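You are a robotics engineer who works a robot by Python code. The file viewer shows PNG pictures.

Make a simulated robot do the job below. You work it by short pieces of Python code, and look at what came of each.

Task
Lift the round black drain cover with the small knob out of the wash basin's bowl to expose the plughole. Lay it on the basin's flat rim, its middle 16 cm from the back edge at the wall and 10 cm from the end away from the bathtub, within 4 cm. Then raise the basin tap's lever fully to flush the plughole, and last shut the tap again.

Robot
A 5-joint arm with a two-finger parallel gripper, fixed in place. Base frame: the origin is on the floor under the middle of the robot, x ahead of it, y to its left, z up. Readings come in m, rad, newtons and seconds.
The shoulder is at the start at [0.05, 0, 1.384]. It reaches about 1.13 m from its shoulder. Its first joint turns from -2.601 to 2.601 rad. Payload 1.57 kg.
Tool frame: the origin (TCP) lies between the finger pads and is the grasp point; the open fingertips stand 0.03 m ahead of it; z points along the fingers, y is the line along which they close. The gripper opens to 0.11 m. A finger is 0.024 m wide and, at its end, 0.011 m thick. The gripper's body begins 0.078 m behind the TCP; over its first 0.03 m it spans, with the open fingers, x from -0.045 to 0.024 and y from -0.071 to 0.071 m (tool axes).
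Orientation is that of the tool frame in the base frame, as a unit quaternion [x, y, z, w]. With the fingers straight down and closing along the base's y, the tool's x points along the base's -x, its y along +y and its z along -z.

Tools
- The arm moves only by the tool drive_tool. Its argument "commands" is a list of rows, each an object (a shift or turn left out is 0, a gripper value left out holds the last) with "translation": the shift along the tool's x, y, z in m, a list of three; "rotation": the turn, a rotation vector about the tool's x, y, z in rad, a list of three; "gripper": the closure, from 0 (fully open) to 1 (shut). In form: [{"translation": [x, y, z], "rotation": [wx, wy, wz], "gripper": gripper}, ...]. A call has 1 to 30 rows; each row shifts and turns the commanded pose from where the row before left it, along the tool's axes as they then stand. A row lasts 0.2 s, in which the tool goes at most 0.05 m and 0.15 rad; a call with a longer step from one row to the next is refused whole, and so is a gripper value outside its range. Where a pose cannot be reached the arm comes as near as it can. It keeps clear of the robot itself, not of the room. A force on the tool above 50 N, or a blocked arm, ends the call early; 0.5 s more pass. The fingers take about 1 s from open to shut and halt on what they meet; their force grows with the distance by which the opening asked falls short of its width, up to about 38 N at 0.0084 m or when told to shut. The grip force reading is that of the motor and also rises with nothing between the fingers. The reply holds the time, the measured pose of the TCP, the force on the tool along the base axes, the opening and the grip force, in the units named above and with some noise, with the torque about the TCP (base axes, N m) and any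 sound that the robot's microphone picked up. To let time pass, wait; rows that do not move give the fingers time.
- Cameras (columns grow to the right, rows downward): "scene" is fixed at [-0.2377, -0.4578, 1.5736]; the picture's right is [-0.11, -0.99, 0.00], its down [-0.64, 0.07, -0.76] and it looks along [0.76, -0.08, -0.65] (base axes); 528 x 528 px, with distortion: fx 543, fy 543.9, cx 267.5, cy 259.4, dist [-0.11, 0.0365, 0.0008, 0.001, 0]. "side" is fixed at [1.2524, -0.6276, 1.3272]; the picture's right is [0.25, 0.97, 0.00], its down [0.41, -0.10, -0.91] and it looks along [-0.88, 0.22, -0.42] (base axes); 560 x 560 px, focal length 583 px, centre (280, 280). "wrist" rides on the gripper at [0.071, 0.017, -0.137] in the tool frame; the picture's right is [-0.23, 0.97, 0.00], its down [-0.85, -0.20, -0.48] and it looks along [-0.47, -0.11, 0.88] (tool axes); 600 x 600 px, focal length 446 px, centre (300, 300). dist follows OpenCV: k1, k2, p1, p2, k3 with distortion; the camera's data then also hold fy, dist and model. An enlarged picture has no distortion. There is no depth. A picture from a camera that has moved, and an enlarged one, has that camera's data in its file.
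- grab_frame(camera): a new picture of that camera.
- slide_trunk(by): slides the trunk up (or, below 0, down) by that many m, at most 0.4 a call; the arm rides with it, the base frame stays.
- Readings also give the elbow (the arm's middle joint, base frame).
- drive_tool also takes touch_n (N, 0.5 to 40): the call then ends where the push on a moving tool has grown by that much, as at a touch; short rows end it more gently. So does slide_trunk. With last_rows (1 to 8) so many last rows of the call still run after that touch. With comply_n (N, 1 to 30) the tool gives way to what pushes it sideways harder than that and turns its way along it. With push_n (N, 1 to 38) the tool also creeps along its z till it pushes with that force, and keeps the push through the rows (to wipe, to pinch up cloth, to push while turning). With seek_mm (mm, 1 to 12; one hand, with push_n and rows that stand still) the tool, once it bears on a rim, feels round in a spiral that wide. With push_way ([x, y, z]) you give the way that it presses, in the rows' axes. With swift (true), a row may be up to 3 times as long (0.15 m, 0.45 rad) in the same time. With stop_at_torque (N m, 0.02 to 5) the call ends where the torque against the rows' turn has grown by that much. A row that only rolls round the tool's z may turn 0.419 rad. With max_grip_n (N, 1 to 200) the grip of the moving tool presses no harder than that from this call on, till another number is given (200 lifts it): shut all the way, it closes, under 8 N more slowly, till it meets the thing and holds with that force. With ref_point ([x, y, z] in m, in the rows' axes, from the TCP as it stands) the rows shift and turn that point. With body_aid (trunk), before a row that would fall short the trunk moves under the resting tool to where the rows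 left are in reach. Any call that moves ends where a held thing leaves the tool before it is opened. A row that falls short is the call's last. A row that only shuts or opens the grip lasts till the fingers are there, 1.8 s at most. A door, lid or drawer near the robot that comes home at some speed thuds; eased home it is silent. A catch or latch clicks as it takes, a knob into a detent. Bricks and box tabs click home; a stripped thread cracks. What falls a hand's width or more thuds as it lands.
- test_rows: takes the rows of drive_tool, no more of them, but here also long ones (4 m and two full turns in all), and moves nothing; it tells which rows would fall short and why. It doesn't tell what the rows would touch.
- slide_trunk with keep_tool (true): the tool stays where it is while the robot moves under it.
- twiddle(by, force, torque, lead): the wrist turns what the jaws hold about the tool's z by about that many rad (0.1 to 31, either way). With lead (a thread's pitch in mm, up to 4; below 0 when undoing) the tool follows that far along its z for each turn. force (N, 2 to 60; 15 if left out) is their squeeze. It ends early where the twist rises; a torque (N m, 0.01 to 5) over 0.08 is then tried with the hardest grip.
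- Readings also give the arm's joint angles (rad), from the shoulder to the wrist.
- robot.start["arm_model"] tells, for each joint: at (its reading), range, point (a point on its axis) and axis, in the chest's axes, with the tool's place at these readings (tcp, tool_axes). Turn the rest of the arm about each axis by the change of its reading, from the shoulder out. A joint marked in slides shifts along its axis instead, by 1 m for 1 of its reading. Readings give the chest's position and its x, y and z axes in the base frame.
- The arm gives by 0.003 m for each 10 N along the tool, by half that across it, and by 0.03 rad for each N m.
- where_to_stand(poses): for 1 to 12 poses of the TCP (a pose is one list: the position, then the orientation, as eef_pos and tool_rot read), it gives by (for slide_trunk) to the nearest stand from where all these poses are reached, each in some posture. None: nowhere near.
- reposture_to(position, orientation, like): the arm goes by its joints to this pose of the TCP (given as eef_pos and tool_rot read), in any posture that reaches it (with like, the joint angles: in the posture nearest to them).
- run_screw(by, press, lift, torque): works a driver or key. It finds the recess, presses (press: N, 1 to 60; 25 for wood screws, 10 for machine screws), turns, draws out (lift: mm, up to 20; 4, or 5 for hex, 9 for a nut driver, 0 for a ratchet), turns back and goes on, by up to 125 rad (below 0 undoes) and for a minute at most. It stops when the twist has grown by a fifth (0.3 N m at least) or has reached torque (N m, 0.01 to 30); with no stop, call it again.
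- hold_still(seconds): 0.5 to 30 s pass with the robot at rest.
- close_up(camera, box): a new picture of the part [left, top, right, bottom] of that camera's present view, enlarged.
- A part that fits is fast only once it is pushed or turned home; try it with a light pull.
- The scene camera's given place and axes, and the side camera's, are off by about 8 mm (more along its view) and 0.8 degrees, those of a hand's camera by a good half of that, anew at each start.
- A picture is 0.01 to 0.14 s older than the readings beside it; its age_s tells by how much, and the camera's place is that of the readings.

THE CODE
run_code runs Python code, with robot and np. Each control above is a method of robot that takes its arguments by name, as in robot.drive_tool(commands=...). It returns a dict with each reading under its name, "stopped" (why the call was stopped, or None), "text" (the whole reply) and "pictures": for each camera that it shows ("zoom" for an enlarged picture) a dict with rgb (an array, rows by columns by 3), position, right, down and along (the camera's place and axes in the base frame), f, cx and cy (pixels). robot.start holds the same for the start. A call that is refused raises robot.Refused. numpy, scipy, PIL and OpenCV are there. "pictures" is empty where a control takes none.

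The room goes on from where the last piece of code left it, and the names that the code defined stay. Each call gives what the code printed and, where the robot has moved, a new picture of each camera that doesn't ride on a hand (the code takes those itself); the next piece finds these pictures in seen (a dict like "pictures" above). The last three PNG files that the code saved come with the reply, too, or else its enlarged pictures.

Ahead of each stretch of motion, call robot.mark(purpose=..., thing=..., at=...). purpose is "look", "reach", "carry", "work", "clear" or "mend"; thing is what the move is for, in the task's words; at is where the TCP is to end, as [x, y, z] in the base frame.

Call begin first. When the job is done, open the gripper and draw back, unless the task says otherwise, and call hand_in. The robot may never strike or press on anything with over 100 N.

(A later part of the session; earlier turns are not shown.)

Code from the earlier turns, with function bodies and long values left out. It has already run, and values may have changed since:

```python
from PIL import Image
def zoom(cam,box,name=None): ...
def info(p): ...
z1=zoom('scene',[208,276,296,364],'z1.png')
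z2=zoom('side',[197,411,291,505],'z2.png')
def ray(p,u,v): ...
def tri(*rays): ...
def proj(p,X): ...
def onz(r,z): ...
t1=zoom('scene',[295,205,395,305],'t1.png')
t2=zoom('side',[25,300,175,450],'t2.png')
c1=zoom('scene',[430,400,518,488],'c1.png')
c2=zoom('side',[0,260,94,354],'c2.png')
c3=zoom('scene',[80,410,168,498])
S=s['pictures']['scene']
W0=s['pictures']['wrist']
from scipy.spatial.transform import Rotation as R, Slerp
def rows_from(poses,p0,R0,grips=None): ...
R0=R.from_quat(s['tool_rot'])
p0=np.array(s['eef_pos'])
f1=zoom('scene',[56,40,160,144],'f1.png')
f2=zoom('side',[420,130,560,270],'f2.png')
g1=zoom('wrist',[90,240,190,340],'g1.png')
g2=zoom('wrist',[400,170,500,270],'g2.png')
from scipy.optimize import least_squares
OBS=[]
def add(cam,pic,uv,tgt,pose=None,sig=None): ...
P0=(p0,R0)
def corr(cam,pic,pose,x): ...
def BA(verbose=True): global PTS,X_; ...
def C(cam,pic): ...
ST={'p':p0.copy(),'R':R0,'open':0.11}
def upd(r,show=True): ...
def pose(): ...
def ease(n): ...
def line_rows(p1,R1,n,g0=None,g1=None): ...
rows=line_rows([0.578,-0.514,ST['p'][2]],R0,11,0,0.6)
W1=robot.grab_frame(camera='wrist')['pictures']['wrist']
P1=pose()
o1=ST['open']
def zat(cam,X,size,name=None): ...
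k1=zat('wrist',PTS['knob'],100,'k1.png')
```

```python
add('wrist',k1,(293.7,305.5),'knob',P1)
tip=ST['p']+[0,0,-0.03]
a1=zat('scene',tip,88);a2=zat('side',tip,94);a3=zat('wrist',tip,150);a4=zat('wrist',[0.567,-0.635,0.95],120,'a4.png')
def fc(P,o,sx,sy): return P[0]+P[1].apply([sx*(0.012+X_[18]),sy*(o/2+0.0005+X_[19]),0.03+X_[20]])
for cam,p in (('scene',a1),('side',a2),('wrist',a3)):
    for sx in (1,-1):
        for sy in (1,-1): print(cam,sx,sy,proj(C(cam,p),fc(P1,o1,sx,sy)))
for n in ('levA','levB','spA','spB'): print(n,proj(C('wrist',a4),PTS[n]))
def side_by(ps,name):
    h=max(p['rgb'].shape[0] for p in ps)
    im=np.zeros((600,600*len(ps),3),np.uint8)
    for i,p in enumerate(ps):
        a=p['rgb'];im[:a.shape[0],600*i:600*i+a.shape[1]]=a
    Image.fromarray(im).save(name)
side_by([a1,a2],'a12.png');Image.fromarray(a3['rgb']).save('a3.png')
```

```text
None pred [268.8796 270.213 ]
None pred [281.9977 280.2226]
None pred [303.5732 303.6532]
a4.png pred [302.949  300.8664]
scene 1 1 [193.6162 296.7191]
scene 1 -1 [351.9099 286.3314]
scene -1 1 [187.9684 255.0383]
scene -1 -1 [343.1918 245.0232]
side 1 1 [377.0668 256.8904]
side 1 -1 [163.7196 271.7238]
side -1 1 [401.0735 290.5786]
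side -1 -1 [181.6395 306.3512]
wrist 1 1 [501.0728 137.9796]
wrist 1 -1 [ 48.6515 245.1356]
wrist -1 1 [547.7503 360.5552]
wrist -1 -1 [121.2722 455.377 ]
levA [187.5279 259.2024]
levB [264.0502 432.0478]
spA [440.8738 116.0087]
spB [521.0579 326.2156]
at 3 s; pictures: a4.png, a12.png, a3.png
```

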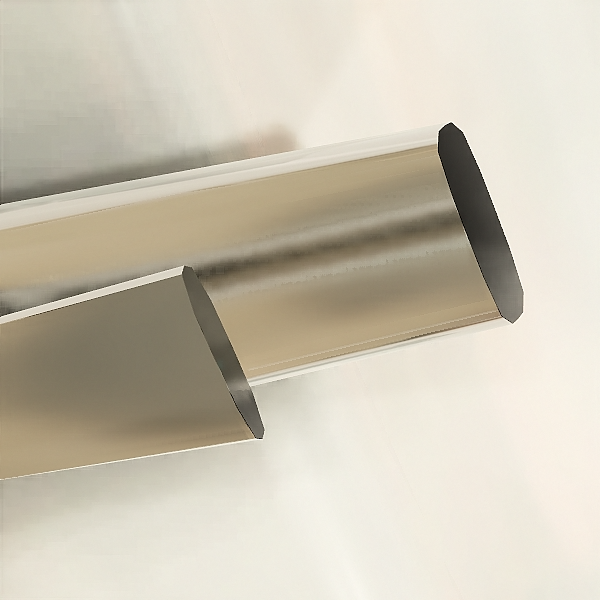

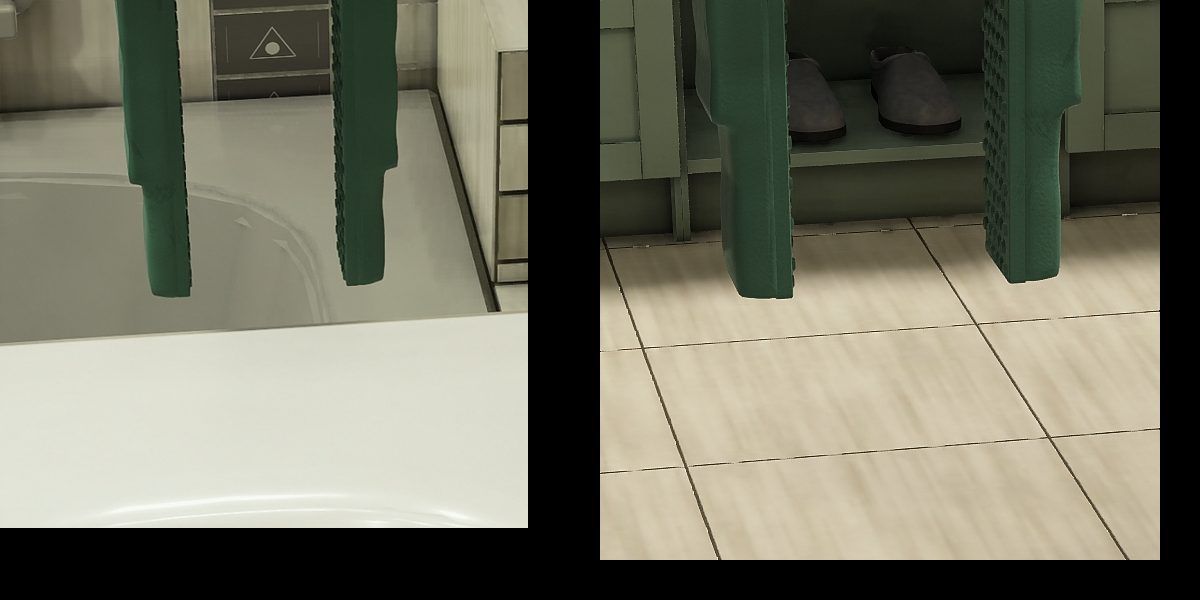

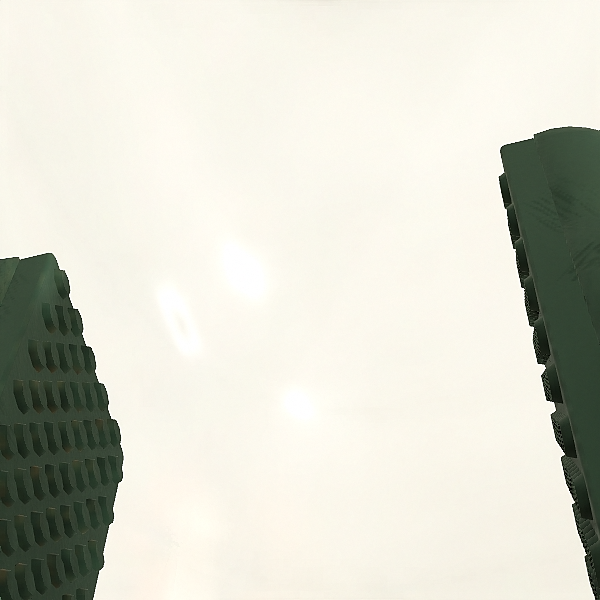

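```python
add('scene',a1,(191,296),('f',1,1,o1),P1);add('scene',a1,(347,286),('f',1,-1,o1),P1)
add('side',a2,(409,283),('f',-1,1,o1),P1);add('side',a2,(192,298),('f',-1,-1,o1),P1);add('side',a2,(386,249),('f',1,1,o1),P1)
add('wrist',a3,(500,146),('f',1,1,o1),P1,1.5);add('wrist',a3,(53,252),('f',1,-1,o1),P1,1.5)
add('wrist',a4,(187,266),'levA',P1,1);add('wrist',a4,(261,438),'levB',P1,1)
add('wrist',a4,(444,125),'spA',P1,1.5);add('wrist',a4,(514,323),'spB',P1,1.5)
OBS[:]=[(c,p,P,uv,t,(max(sg,1.5*p['f']/445.9) if (c=='wrist' and not isinstance(t,str)) else sg)) for c,p,P,uv,t,sg in OBS]
BA()
robot.mark(purpose='reach',thing='drain cover',at=[0.578,-0.514,0.783])
r=upd(robot.slide_trunk(by=float(0.820-ST['p'][2])))
W2=robot.grab_frame(camera='wrist')['pictures']['wrist'];P2=pose();o2=ST['open']
Image.fromarray(W2['rgb']).save('w2.png')
k2=zat('wrist',PTS['knob']+[0,0,0.01],200,'k2.png')
b1=zat('scene',PTS['knob'],88);b2=zat('side',PTS['knob'],94);side_by([b1,b2],'b12.png')
for cam,p in (('scene',b1),('side',b2),('wrist',k2)):
    print(cam,'knob',proj(C(cam,p),PTS['knob']))
    for sx in (1,-1):
        for sy in (1,-1): print(cam,sx,sy,proj(C(cam,p),fc(P2,o2,sx,sy)))
```

```text
cams [[ 0.0007 -0.0046 -0.0022  0.0116  0.0003  0.0048]
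 [-0.0014 -0.0053 -0.0071  0.0043 -0.0055 -0.0081]
 [ 0.003   0.0021  0.003  -0.0026  0.0029  0.0081]] [-0.0003  0.0004  0.0002]
res [ 0.4 -0.3 -0.4 -0.   0.3 -0.4  0.3 -0.1  0.1 -0.6 -0.   1.1 -0.1  1.
  0.3  0.2 -0.4 -0.1  0.2 -0.1  0.2  0.1 -0.1 -0.   0.3  0.1 -0.3 -0.
 -0.2  0.  -0.2 -0.2  0.4  0.2 -0.2  0.4 -0.2 -0.2 -0.1  0.1 -0.1  0.1
  0.5  0.1 -0.1  0.   0.3 -0.1  0.1  0.1 -0.3 -0.  -0.   0.2  0.3 -0.7
 -0.4 -0.8 -0.3  0.  -0.1 -0.  -0.4 -0.   0.1  0.2]
ff [ 1.0048 -0.3236  0.8436] [0.0121 0.0035 0.0098]
knob [ 0.5786 -0.5156  0.7606] [0.0014 0.0011 0.002 ]
l1 [ 0.1705 -0.8166  0.8541] [0.0031 0.0025 0.0033]
levA [ 0.5567 -0.6427  0.9649] [0.001  0.0008 0.0013]
levB [ 0.5822 -0.6427  0.9653] [0.001  0.0008 0.0013]
spA [ 0.5526 -0.6174  0.9151] [0.0013 0.0011 0.0017]
spB [ 0.5854 -0.6179  0.9144] [0.0013 0.0011 0.0017]
time_s: 7.2
eef_pos: [0.5781, -0.5141, 0.8203]
tool_rot: [-0.001, 1.0, -0.002, 0.001]
ft_force: [-0.4, 0.0, -0.6]
torque: [-0.02, -0.01, -0.01]
opening: 0.0431
grip_force: 0.1
joint angles: [0.771, 0.0, 0.0, 0.216, -0.002, -1.567, -0.773]
elbow: [0.5072, -0.4417, 1.0586]
trunk travel left (down, up): [-0.553, 0.417]
chest position: [0.0005, -0.0008, 1.0574]
chest axes: [[1.0, -0.0001, 0.0001], [0.0001, 1.0, 0.0], [-0.0001, 0.0, 1.0]]
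k2.png pred [301.5055 301.3741]
None pred [268.4057 264.6916]
None pred [283.3773 283.7252]
scene knob [268.4057 264.6916]
scene 1 1 [201.208  235.0872]
scene 1 -1 [330.5478 223.7897]
scene -1 1 [195.9871 188.225 ]
scene -1 -1 [323.3145 177.2607]
side knob [283.3773 283.7252]
side 1 1 [365.9093 143.1749]
side 1 -1 [187.1052 169.5486]
side -1 1 [385.8996 202.1285]
side -1 -1 [202.8937 229.8652]
wrist knob [302.9935 277.8995]
wrist 1 1 [456.0561 226.3407]
wrist 1 -1 [117.9616 305.1647]
wrist -1 1 [489.6049 390.5869]
wrist -1 -1 [170.6988 460.5332]
at 7 s; pictures: scene, side, w2.png, k2.png, b12.png
```

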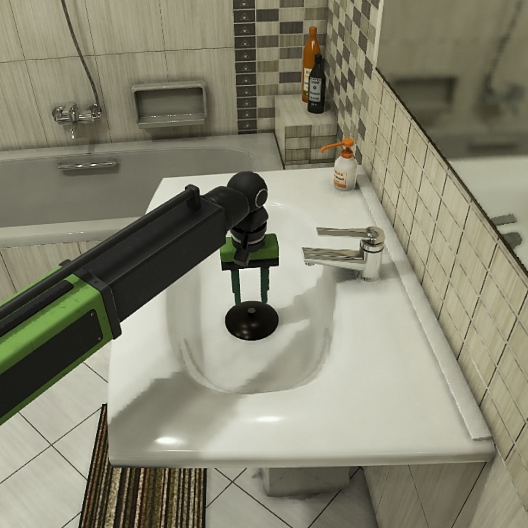

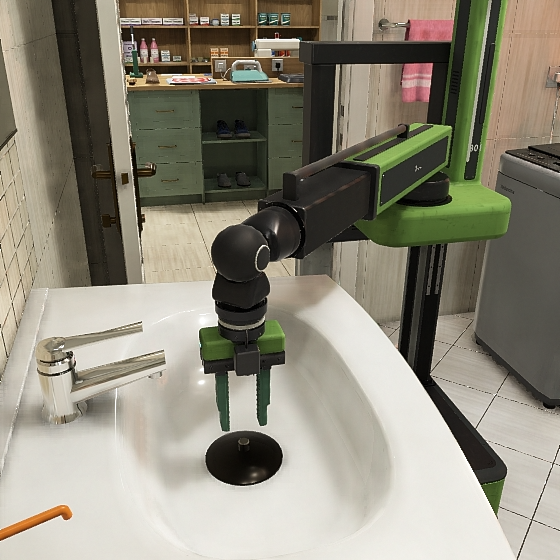

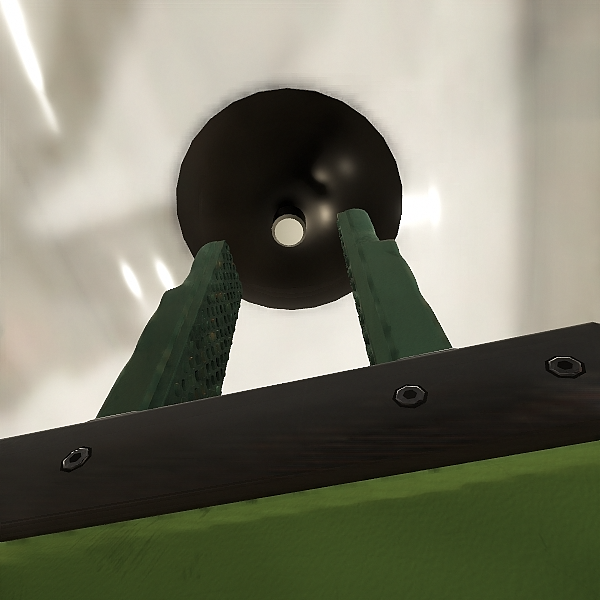

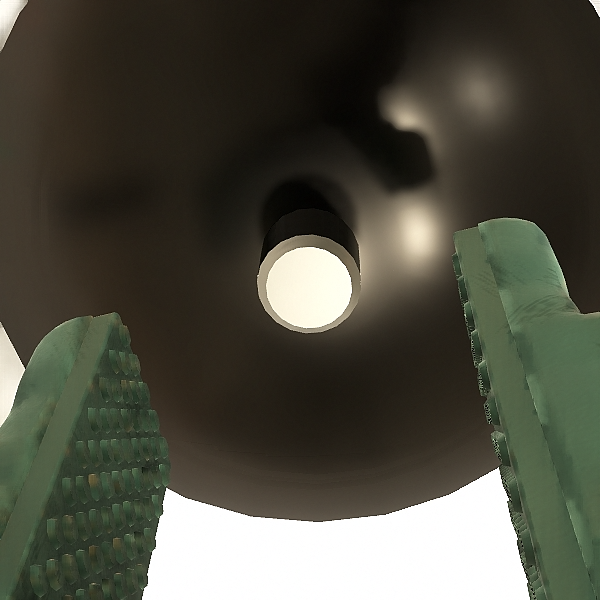

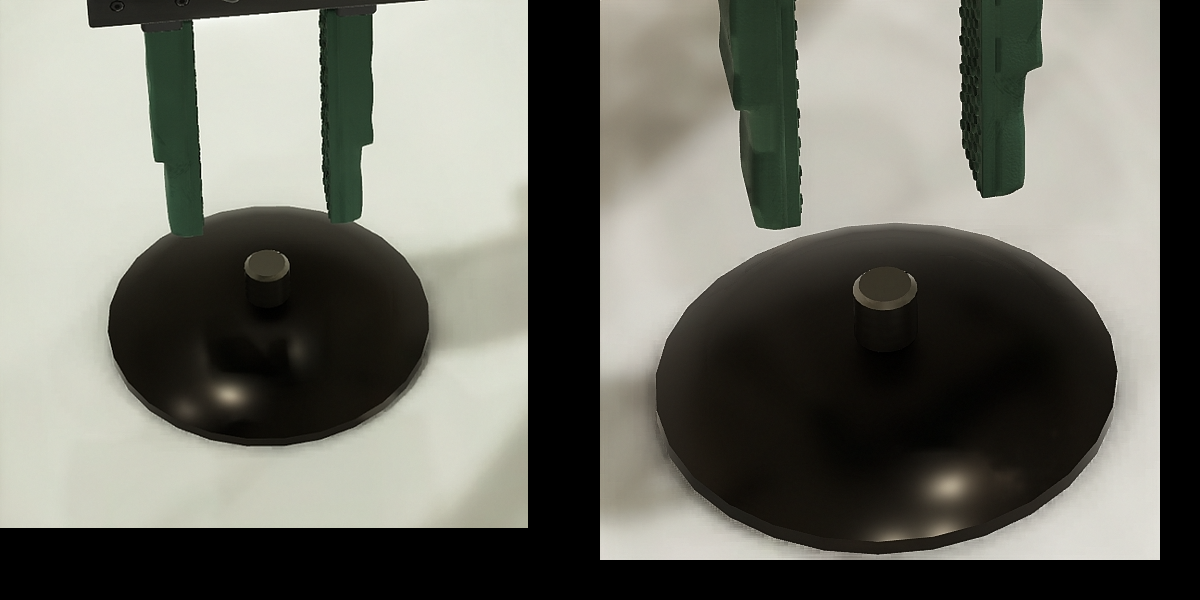

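```python
add('wrist',k2,(309,287),'knob',P2)
add('scene',b1,(203,235),('f',1,1,o2),P2);add('scene',b1,(331,223),('f',1,-1,o2),P2)
add('side',b2,(383,198),('f',-1,1,o2),P2);add('side',b2,(201,226),('f',-1,-1,o2),P2)
add('scene',b1,(267,263),'knob');add('side',b2,(285,284.5),'knob')
BA()
Kn=PTS['knob']
print('tip centre',P2[0]+P2[1].apply([0,0,0.03]))
for h in (0.012,0.014,0.016,0.018,0.02):
    print(h,proj(C('side',b2),Kn+[0.008,-0.001,-h]),proj(C('scene',b1),Kn+[-0.008,0,-h]),proj(C('wrist',k2),Kn+[-0.008,0.001,-h]))
for h in (0.03,0.034,0.038):
    print(h,proj(C('side',b2),Kn+[0.057,-0.01,-h]),proj(C('scene',b1),Kn+[-0.058,0,-h]))
```

```text
cams [[ 0.001  -0.0044 -0.0012  0.012  -0.0002  0.0053]
 [-0.0027 -0.006  -0.0082  0.0029 -0.0035 -0.0091]
 [ 0.0026  0.0014  0.0032 -0.0061  0.0047  0.009 ]] [-0.0003  0.0004  0.0002]
res [ 0.4 -0.2 -0.4  0.  -0.  -0.2  0.3  0.   0.1 -0.5  0.   1.1 -0.1  0.9
  0.1 -0.4 -0.2  0.   0.1 -0.   0.1  0.  -0.  -0.   0.4  0.2 -0.3 -0.1
 -0.   0.1 -0.2 -0.2  0.4  0.3 -0.2  0.3 -0.2 -0.2 -0.1  0.  -0.1  0.1
  0.8  0.4  0.  -0.   0.3 -0.1 -0.  -0.2 -0.2 -0.3 -0.1 -0.   0.3 -0.6
 -0.3 -0.7 -0.3  0.1 -0.1 -0.  -0.5 -0.1  0.1  0.2 -0.2 -0.3 -0.2  0.3
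  0.1  0.4  0.1  0.2  0.1  0.1  0.1 -0.1 -0.2 -0. ]
ff [ 1.0067 -0.3234  0.8429] [0.0122 0.0035 0.0098]
knob [ 0.5803 -0.515   0.7605] [0.0004 0.0003 0.0011]
l1 [ 0.1714 -0.8162  0.8533] [0.0026 0.0023 0.003 ]
levA [ 0.5573 -0.6426  0.9645] [0.0008 0.0006 0.0011]
levB [ 0.5828 -0.6426  0.965 ] [0.0008 0.0006 0.0011]
spA [ 0.5534 -0.6172  0.9148] [0.0011 0.0009 0.0015]
spB [ 0.5862 -0.6178  0.9141] [0.0011 0.0009 0.0015]
tip centre [ 0.5782 -0.5142  0.7903]
0.012 [287.2724 344.492 ] [270.3507 302.3758] [303.7249 211.536 ]
0.014 [287.4241 350.8486] [270.477  306.3235] [303.9655 207.7331]
0.016 [287.5754 357.1929] [270.603  310.2625] [304.2022 203.9921]
0.018 [287.7264 363.5249] [270.7287 314.1928] [304.435  200.3117]
0.02 [287.8771 369.8446] [270.8541 318.1144] [304.6642 196.6902]
0.03 [289.8669 548.0922] [284.7771 441.7209]
0.034 [290.1785 560.9619] [285.0027 449.4791]
0.038 [290.4888 573.7796] [285.2272 457.2023]
at 7 s; pictures: none, as the robot has not moved
```

```python
robot.mark(purpose='reach',thing='drain cover',at=[0.580,-0.515,0.7785])
r=upd(robot.slide_trunk(by=float(0.7785-ST['p'][2]),touch_n=4))
pa,Ra=pose()
rows=rows_from([([0.5802,-0.5149,pa[2]],Ra)],pa,Ra,[0.72])+[{'gripper':1.0}]
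r=upd(robot.drive_tool(commands=rows,max_grip_n=30))
k3=zat('wrist',PTS['knob'],300,'k3.png')
b3=zat('scene',PTS['knob'],88);b4=zat('side',PTS['knob'],94);side_by([b3,b4],'b34.png')
```

```text
time_s: 10.3
eef_pos: [0.5783, -0.5147, 0.7798]
tool_rot: [-0.001, 1.0, -0.002, 0.001]
ft_force: [-0.5, 0.2, -0.5]
torque: [0.02, 0.03, 0.0]
opening: 0.0431
grip_force: 0.1
joint angles: [0.771, 0.0, 0.0, 0.216, -0.002, -1.567, -0.773]
elbow: [0.5056, -0.4449, 1.0175]
trunk travel left (down, up): [-0.511, 0.459]
chest position: [-0.0007, -0.0005, 1.0179]
chest axes: [[1.0, -0.0001, 0.0001], [0.0001, 1.0, 0.0001], [-0.0001, -0.0001, 1.0]]
time_s: 11.6
eef_pos: [0.5814, -0.5134, 0.7776]
tool_rot: [-0.001, 1.0, -0.002, 0.001]
ft_force: [0.7, 0.4, -0.1]
torque: [0.01, 0.02, -0.02]
opening: 0.0151
grip_force: 24.8
joint angles: [0.768, 0.0, 0.0, 0.218, -0.002, -1.567, -0.77]
elbow: [0.5063, -0.4419, 1.0157]
joints allow a turn about the tool's z of: [3.665, -2.094]
trunk travel left (down, up): [-0.511, 0.459]
chest position: [0.0002, -0.0004, 1.0154]
chest axes: [[1.0, -0.0001, 0.0001], [0.0001, 1.0, 0.0], [-0.0001, 0.0, 1.0]]
k3.png pred [300.3026 300.3287]
None pred [267.5158 268.5231]
None pred [284.3197 284.3419]
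at 12 s; pictures: scene, side, k3.png, b34.png
```

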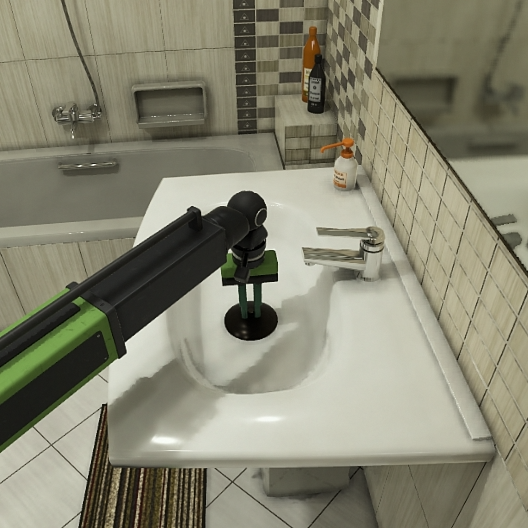

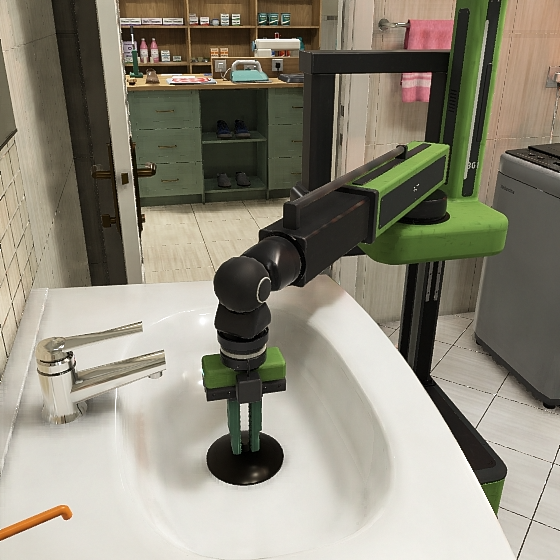

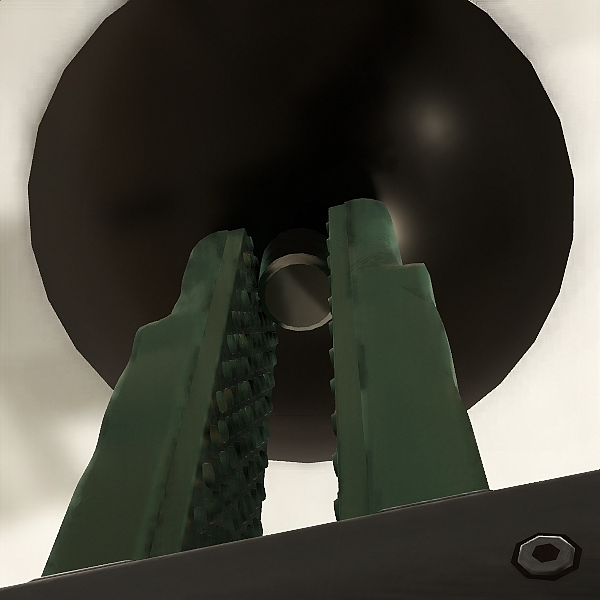

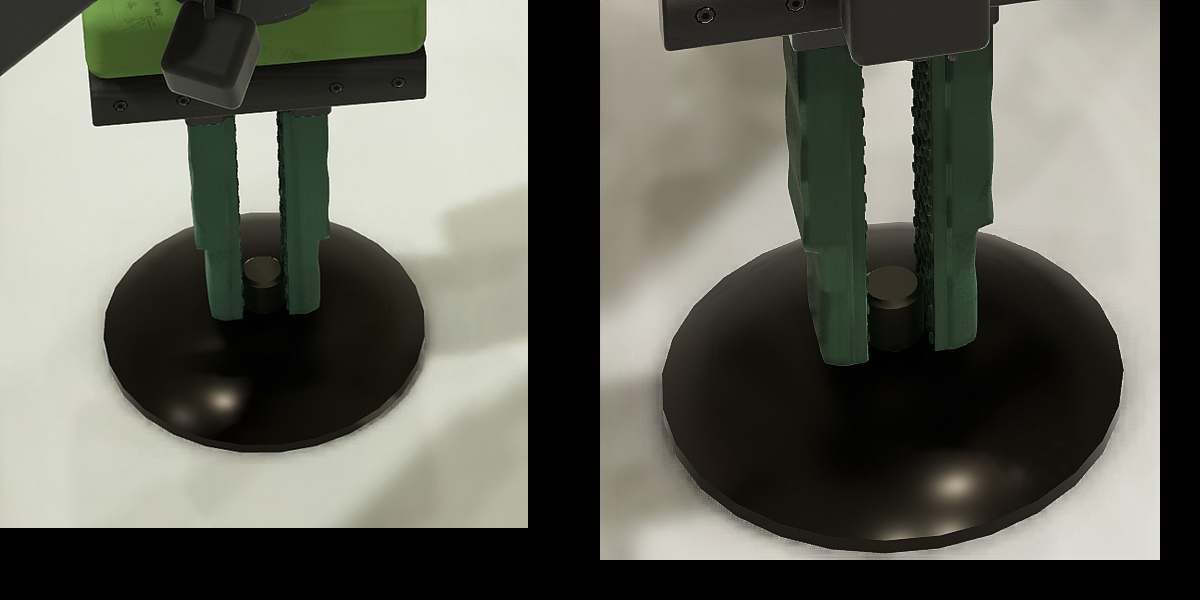

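```python
for z in (0.84,0.847):
    for n,r_ in dict(nearback=ray(C('scene',c1),385,300),nearback_top=ray(C('scene',c1),375,255),nearfront=ray(C('scene',c3),181,303),farback=ray(C('scene',S),362,166),ledge=ray(C('scene',c1),250,238),ledgeb=ray(C('scene',c1),363,226),foot_s=ray(C('scene',t1),383,404),foot_d=ray(C('side',t2),140,466)).items(): print(z,n,onz(r_,z))
print('foot',tri(ray(C('scene',t1),383,360),ray(C('side',t2),147,415)))
print('ledge back',tri(ray(C('scene',c1),361,220),ray(C('side',c2),185,175)))
robot.mark(purpose='carry',thing='drain cover',at=[0.26,-0.69,0.897])
r=upd(robot.slide_trunk(by=0.165))
X=ST['p']+[0,0,-0.04]
b3=zat('scene',X,120);b4=zat('side',X,140);side_by([b3,b4],'b34.png')
```

```text
0.84 nearback [ 0.1548 -0.8498  0.84  ]
0.84 nearback_top [ 0.1678 -0.853   0.84  ]
0.84 nearfront [ 0.2073 -0.2681  0.84  ]
0.84 farback [ 1.0092 -0.8556  0.84  ]
0.84 ledge [ 0.1766 -0.8216  0.84  ]
0.84 ledgeb [ 0.1765 -0.8536  0.84  ]
0.84 foot_s [ 0.5532 -0.7516  0.84  ]
0.84 foot_d [ 0.5872 -0.7575  0.84  ]
0.847 nearback [ 0.1511 -0.846   0.847 ]
0.847 nearback_top [ 0.1639 -0.8492  0.847 ]
0.847 nearfront [ 0.2031 -0.27    0.847 ]
0.847 farback [ 0.9974 -0.8518  0.847 ]
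0.847 ledge [ 0.1727 -0.8181  0.847 ]
0.847 ledgeb [ 0.1726 -0.8498  0.847 ]
0.847 foot_s [ 0.5457 -0.7488  0.847 ]
0.847 foot_d [ 0.5966 -0.7557  0.847 ]
foot (array([ 0.5693, -0.7551,  0.8483]), [0.0002961441125589607, 0.0002961441125587898])
ledge back (array([ 0.1708, -0.847 ,  0.8535]), [0.0003252920828524579, 0.0003252920828524816])
time_s: 13.9
eef_pos: [0.5802, -0.5136, 0.9429]
tool_rot: [-0.001, 1.0, -0.002, 0.001]
ft_force: [-0.3, 0.1, -1.2]
torque: [-0.01, 0.0, 0.05]
opening: 0.0151
grip_force: 24.6
joint angles: [0.77, 0.0, 0.0, 0.216, -0.002, -1.567, -0.771]
elbow: [0.5096, -0.4433, 1.1809]
trunk travel left (down, up): [-0.676, 0.294]
chest position: [-0.0001, -0.0013, 1.1804]
chest axes: [[1.0, -0.0001, 0.0001], [0.0001, 1.0, 0.0001], [-0.0001, -0.0001, 1.0]]
None pred [264.7445 264.9283]
None pred [283.1095 281.6247]
at 14 s; pictures: scene, side, b34.png
```

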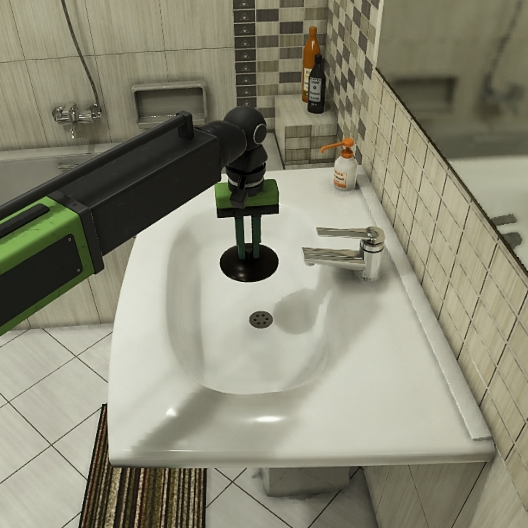

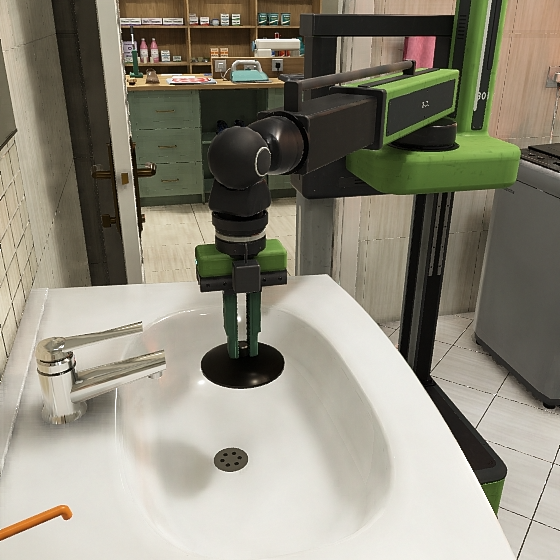

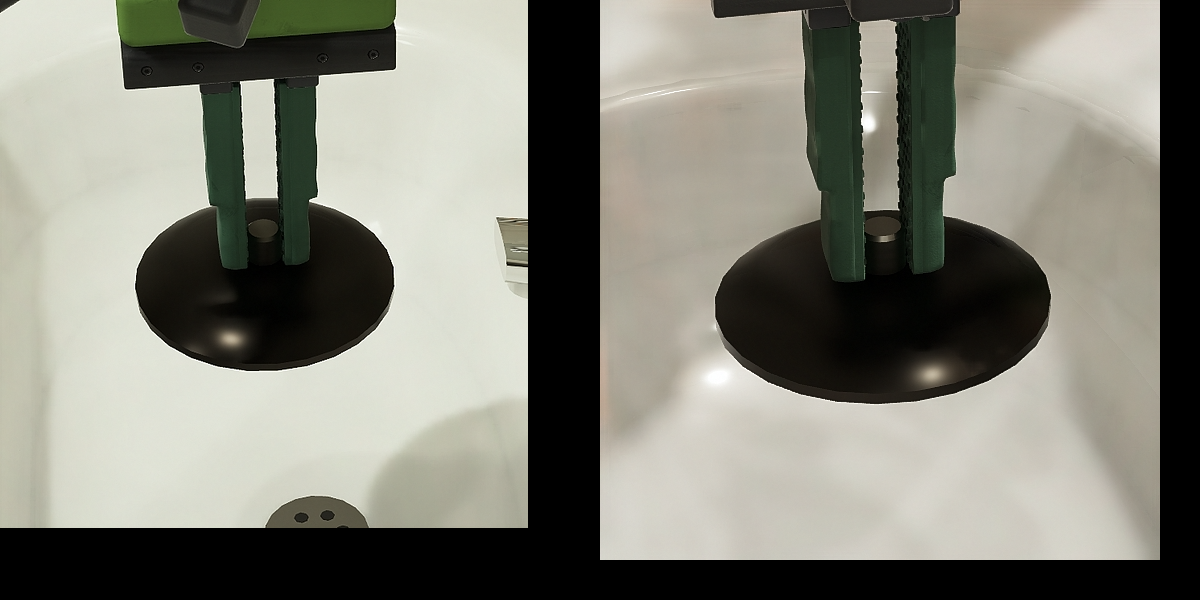

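```python
pa,Ra=pose()
A_=pa.copy();B_=np.array([0.42,-0.545,pa[2]]);C_=np.array([0.265,-0.690,pa[2]])
poses=[((1-a)**2*A_+2*a*(1-a)*B_+a*a*C_,Ra) for a in ease(14)]
rows=rows_from(poses,pa,Ra)
print(max(np.linalg.norm(r_['translation']) for r_ in rows), min(np.linalg.norm(p[:2]-PTS['spA'][:2]) for p,_ in poses))
t=robot.test_rows(commands=rows)['text'];print(t)
if t.startswith('every'):
    r=upd(robot.drive_tool(commands=rows))
    W3=robot.grab_frame(camera='wrist')['pictures']['wrist'];P3=pose()
    Image.fromarray(W3['rgb']).save('w3.png')
```

```text
0.03903094659279109 0.09408186918233806
every row is in reach
time_s: 17.2
eef_pos: [0.2661, -0.6897, 0.9426]
tool_rot: [0.0, 1.0, -0.001, -0.001]
ft_force: [0.1, 0.3, -0.8]
torque: [0.02, 0.01, 0.01]
opening: 0.0151
grip_force: 25.2
joint angles: [1.267, 0.0, 0.0, 0.202, -0.003, -1.569, -1.271]
elbow: [0.236, -0.5944, 1.1825]
joints allow a turn about the tool's z of: [4.189, -1.745]
trunk travel left (down, up): [-0.676, 0.294]
chest position: [-0.0002, -0.0013, 1.1806]
chest axes: [[1.0, 0.0, 0.0002], [0.0, 1.0, 0.0001], [-0.0002, -0.0001, 1.0]]
at 17 s; pictures: scene, side, w3.png
```

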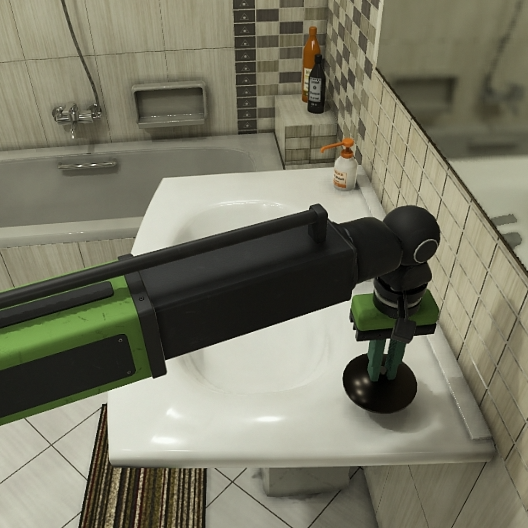

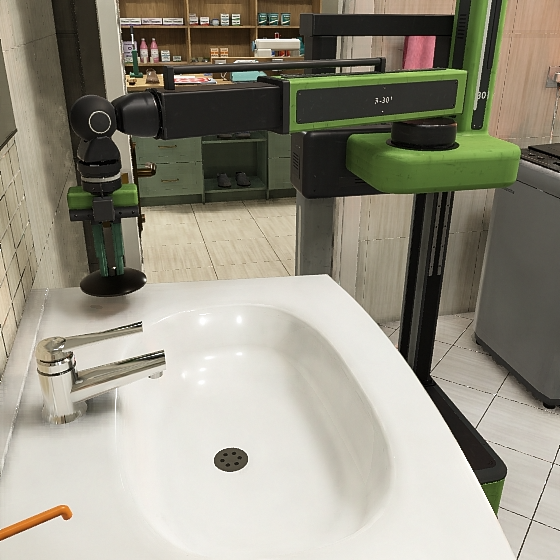

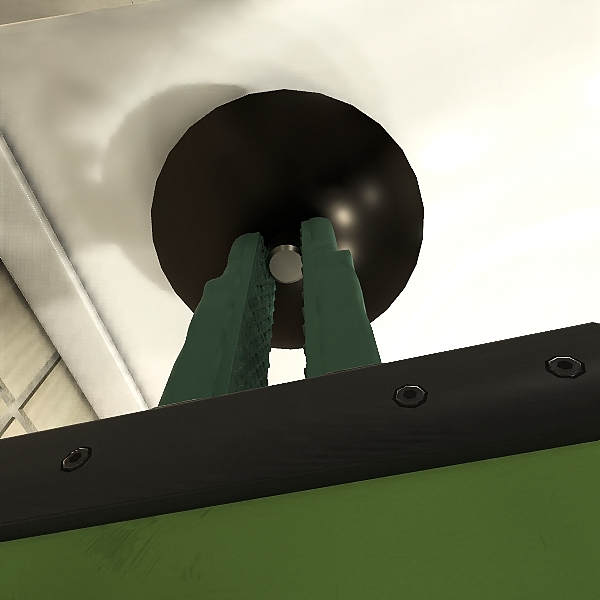

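```python
Wc=C('wrist',W3)
e1=onz(ray(Wc,2,28),0.84);e2=onz(ray(Wc,150,1),0.84);wb=onz(ray(Wc,1,258),0.853);wb2=onz(ray(Wc,98,418),0.853)
print(e1,e2,wb,wb2)
xe=e1[0]+(e2[0]-e1[0])*(ST['p'][1]-e1[1])/(e2[1]-e1[1])
print('from end',ST['p'][0]-xe,'from wall',ST['p'][1]-wb[1])
if abs(ST['p'][0]-xe-0.10)<0.015 and abs(ST['p'][1]-wb[1]-0.16)<0.015:
    r=upd(robot.slide_trunk(by=-0.055,touch_n=2.5))
    X=ST['p']+[0,0,-0.04]
    b3=zat('scene',X,120);b4=zat('side',X,100);side_by([b3,b4],'b34.png')
```

```text
[ 0.1576 -0.7986  0.84  ] [ 0.1634 -0.7289  0.84  ] [ 0.2567 -0.8507  0.853 ] [ 0.3775 -0.851   0.853 ]
from end 0.09937649576399255 from wall 0.16104583875547618
time_s: 20.7
eef_pos: [0.2642, -0.6899, 0.899]
tool_rot: [0.0, 1.0, -0.001, -0.001]
ft_force: [-0.9, 0.7, -1.9]
torque: [-0.01, -0.01, 0.02]
opening: 0.0151
grip_force: 25.1
joint angles: [1.269, 0.0, 0.0, 0.202, -0.003, -1.569, -1.271]
elbow: [0.2359, -0.5911, 1.1369]
trunk travel left (down, up): [-0.632, 0.338]
chest position: [-0.0008, 0.0006, 1.1359]
chest axes: [[1.0, 0.0, 0.0002], [0.0, 1.0, -0.0002], [-0.0002, 0.0002, 1.0]]
stopped: the force on the tool changed by as much as was asked; the commanded pose is now the measured one
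None pred [264.6132 264.0906]
None pred [284.1969 284.64  ]
at 21 s; pictures: scene, side, b34.png
```

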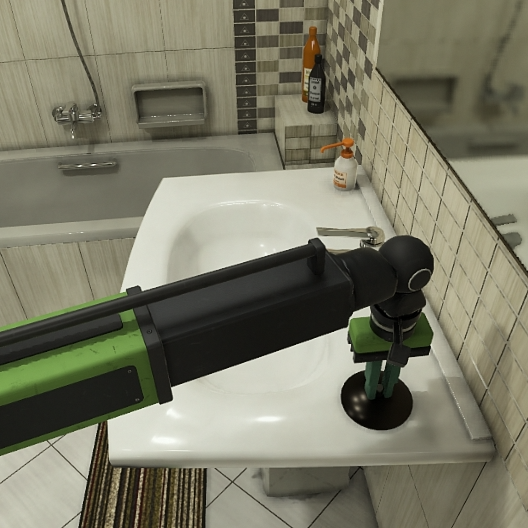

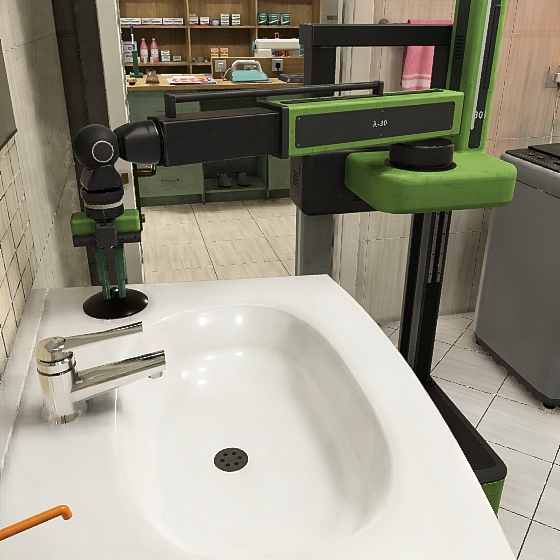

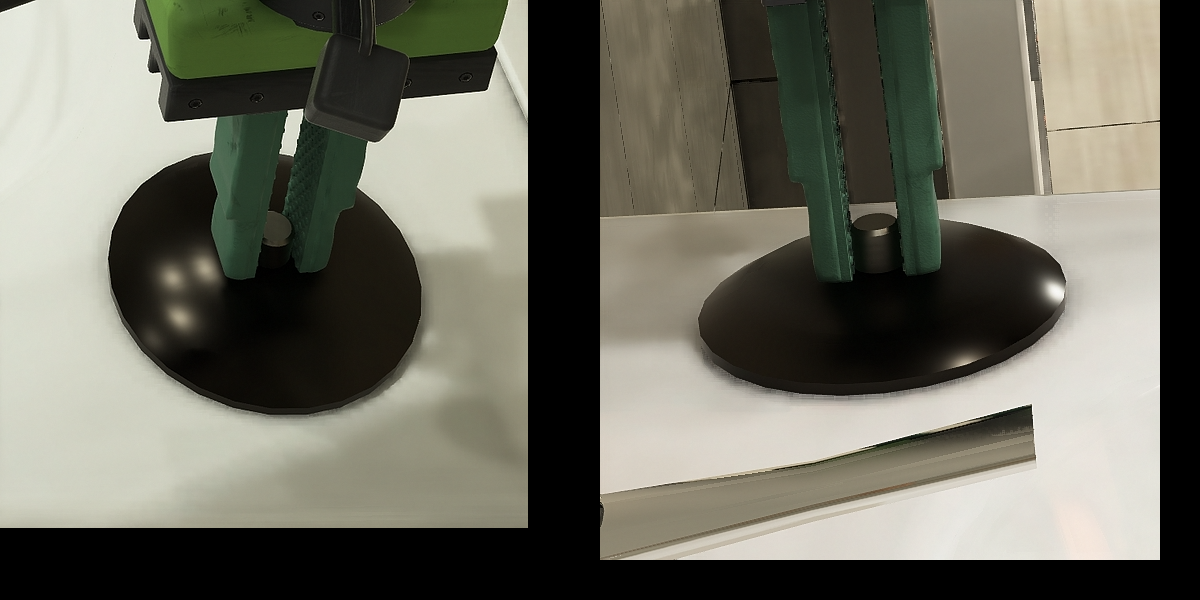

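```python
robot.mark(purpose='clear',thing='drain cover',at=[0.265,-0.69,0.925])
r=upd(robot.drive_tool(commands=[{'gripper':0.68}]),False);print(r['opening'],r['stopped'],r['ft_force'])
r=upd(robot.slide_trunk(by=0.026))
def onx(r_,x):
    o,d=r_;return o+d*(x-o[0])/d[0]
T1=C('scene',t1);T2=C('side',t2)
print('cap top',tri(ray(T1,420,138),ray(T2,97,160)))
print('root +x',tri(ray(T2,138,190),ray(T1,372,123)))
print('root -x',tri(ray(T1,393,178),ray(T2,148,139)))
for n,uv in dict(capL=(37,205),capR=(172,190),ringL=(44,260),ringR=(191,237),footL=(62,430),footR=(232,397)).items(): print(n,onx(ray(T2,*uv),0.570))
print('spout top root',onx(ray(T2,200,290),0.570),'spout top tip',onx(ray(T2,521,200),0.570))
X=np.array([0.265,-0.69,0.87])
b3=zat('scene',X,120);b4=zat('side',X,100);side_by([b3,b4],'b34.png')
```

```text
0.0351 None [-0.4, 0.8, -0.1]
time_s: 22.1
eef_pos: [0.2651, -0.6902, 0.9243]
tool_rot: [0.0, 1.0, -0.001, -0.001]
ft_force: [0.0, -0.2, -0.8]
torque: [0.0, 0.0, 0.0]
opening: 0.0351
grip_force: 0.0
joint angles: [1.267, 0.0, 0.0, 0.202, -0.003, -1.569, -1.269]
elbow: [0.2352, -0.5971, 1.1628]
trunk travel left (down, up): [-0.658, 0.312]
chest position: [-0.0004, 0.0001, 1.1625]
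chest axes: [[1.0, 0.0, 0.0002], [0.0, 1.0, 0.0], [-0.0002, 0.0, 1.0]]
cap top (array([ 0.5702, -0.7565,  0.9551]), [1.0049128746677012e-05, 1.0049128747015663e-05])
root +x (array([ 0.5864, -0.7428,  0.9511]), [0.00032432965126680724, 0.0003243296512669081])
root -x (array([ 0.5526, -0.7421,  0.9513]), [5.5189577720288414e-05, 5.518957772018978e-05])
capL [ 0.57   -0.7779  0.9402]
capR [ 0.57   -0.7344  0.94  ]
ringL [ 0.57   -0.7791  0.9183]
ringR [ 0.57   -0.7307  0.9205]
footL [ 0.57   -0.7842  0.8475]
footR [ 0.57   -0.7257  0.8517]
spout top root [ 0.57   -0.7306  0.8985] spout top tip [ 0.57   -0.6178  0.9194]
None pred [263.8124 261.5203]
None pred [280.0925 283.2858]
at 22 s; pictures: scene, side, b34.png
```

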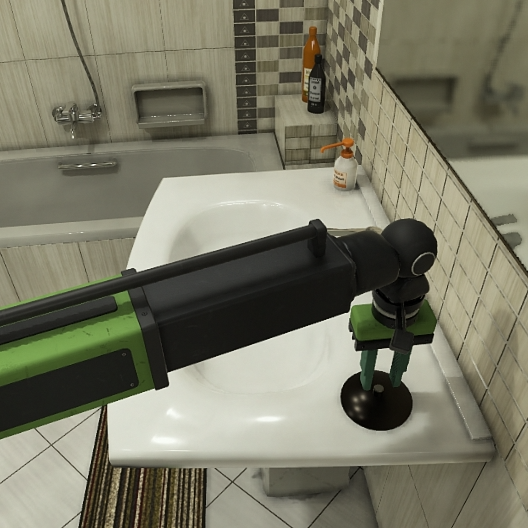

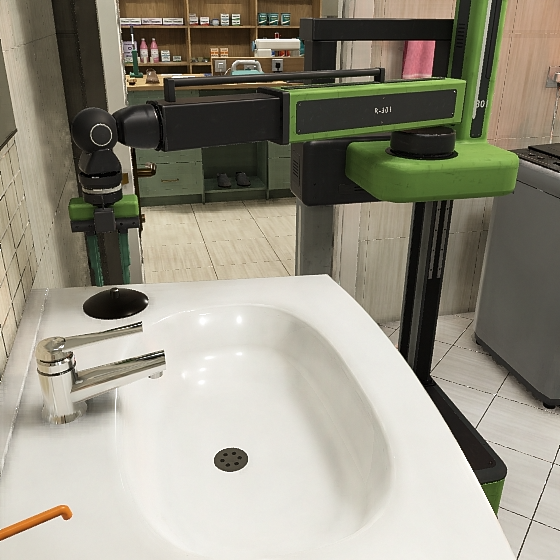

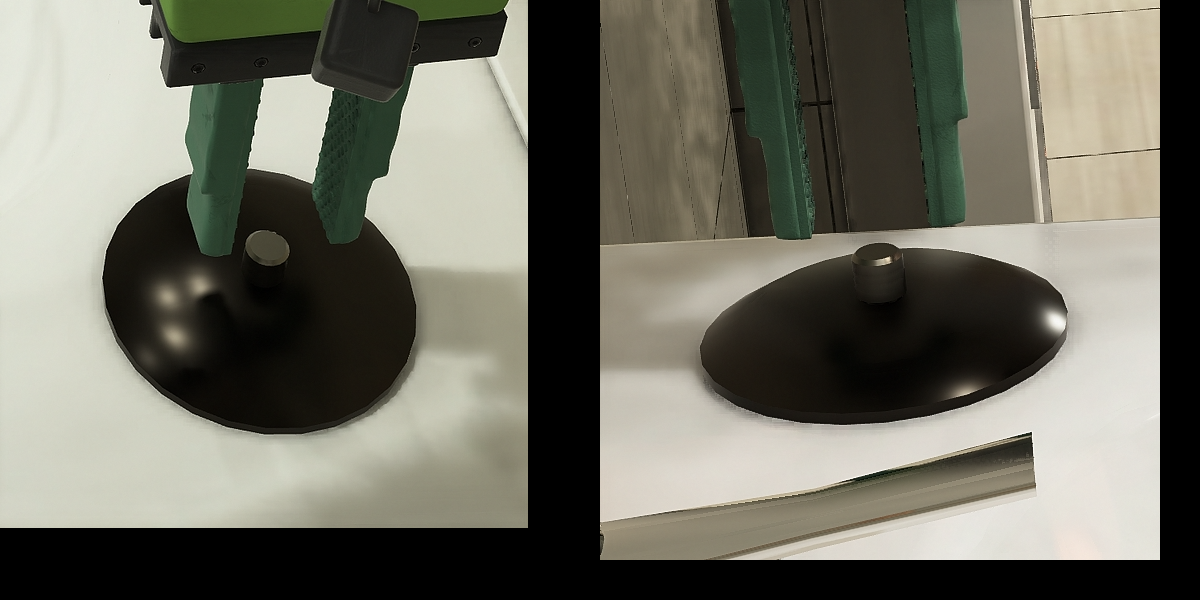

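```python
L=0.238
def Rphi(phi): return R.from_rotvec([-(np.pi/2-phi),0,0])*R0
def wz(): return float((ST['p']-L*ST['R'].apply([0,0,1]))[2])
pa,Ra=pose();Wz=wz();print('wrist z',Wz)
ph=np.radians(30);sl=Slerp([0,1],R.concatenate([Ra,Rphi(ph)]))
poses=[]
for a in ease(14):
    Rq=sl(a);xy=pa[:2]+(np.array([0.570,-0.585])-pa[:2])*a
    poses.append(([xy[0],xy[1],Wz+L*Rq.apply([0,0,1])[2]],Rq))
rows=rows_from(poses,pa,Ra)
print(max(np.linalg.norm(r_['translation']) for r_ in rows),max(np.linalg.norm(r_['rotation']) for r_ in rows))
t=robot.test_rows(commands=rows)['text'];print(t)
if t.startswith('every'):
    robot.mark(purpose='reach',thing="basin tap's lever",at=[0.570,-0.640,0.977])
    r=upd(robot.drive_tool(commands=rows))
    if r['stopped'] is None and np.linalg.norm(ST['p']-poses[-1][0])<0.006:
        r=upd(robot.slide_trunk(by=float(0.9766-ST['p'][2])))
    W4=robot.grab_frame(camera='wrist')['pictures']['wrist'];P4=pose();o4=ST['open']
    Image.fromarray(W4['rgb']).save('w4.png')
    Tl=(PTS['levA']+PTS['levB'])/2
    d1=zat('scene',Tl,110);d2=zat('side',Tl,160);side_by([d1,d2],'d12.png')
    d3=zat('wrist',Tl,200,'d3.png')
    for n in ('levA','levB','spA','spB'): print(n,proj(C('wrist',d3),PTS[n]))
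```

```text
wrist z 1.162299048001904
0.03726133813803679 0.11122383092990774
every row is in reach
time_s: 25.5
eef_pos: [0.5681, -0.5826, 1.0442]
tool_rot: [-0.001, 0.866, -0.499, -0.001]
ft_force: [-0.8, -0.3, -0.1]
torque: [-0.01, 0.04, -0.01]
opening: 0.0351
grip_force: 0.0
joint angles: [0.628, 0.0, 0.0, 0.122, -0.948, -1.038, -0.351]
elbow: [0.4892, -0.3178, 1.1611]
joints allow a turn about the tool's z of: [3.316, -2.618]
trunk travel left (down, up): [-0.658, 0.312]
chest position: [0.0, -0.0001, 1.1634]
chest axes: [[1.0, 0.0, 0.0001], [0.0, 1.0, 0.0], [-0.0001, 0.0, 1.0]]
time_s: 26.8
eef_pos: [0.5689, -0.5836, 0.9761]
tool_rot: [0.0, 0.866, -0.5, -0.001]
ft_force: [0.5, -0.3, 0.1]
torque: [0.01, 0.0, 0.01]
opening: 0.0351
grip_force: 0.1
joint angles: [0.628, 0.0, 0.0, 0.122, -0.951, -1.037, -0.349]
elbow: [0.4851, -0.3206, 1.0951]
trunk travel left (down, up): [-0.59, 0.38]
chest position: [-0.0002, 0.0001, 1.0967]
chest axes: [[1.0, 0.0, 0.0001], [0.0, 1.0, 0.0], [-0.0001, 0.0, 1.0]]
None pred [266.71   265.4291]
None pred [281.8995 283.4706]
d3.png pred [300.565  302.0026]
levA [277.7753 223.2457]
levB [322.0703 376.321 ]
spA [640.4552 104.2613]
spB [675.7695 307.9727]
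at 27 s; pictures: scene, side, w4.png, d12.png, d3.png
```

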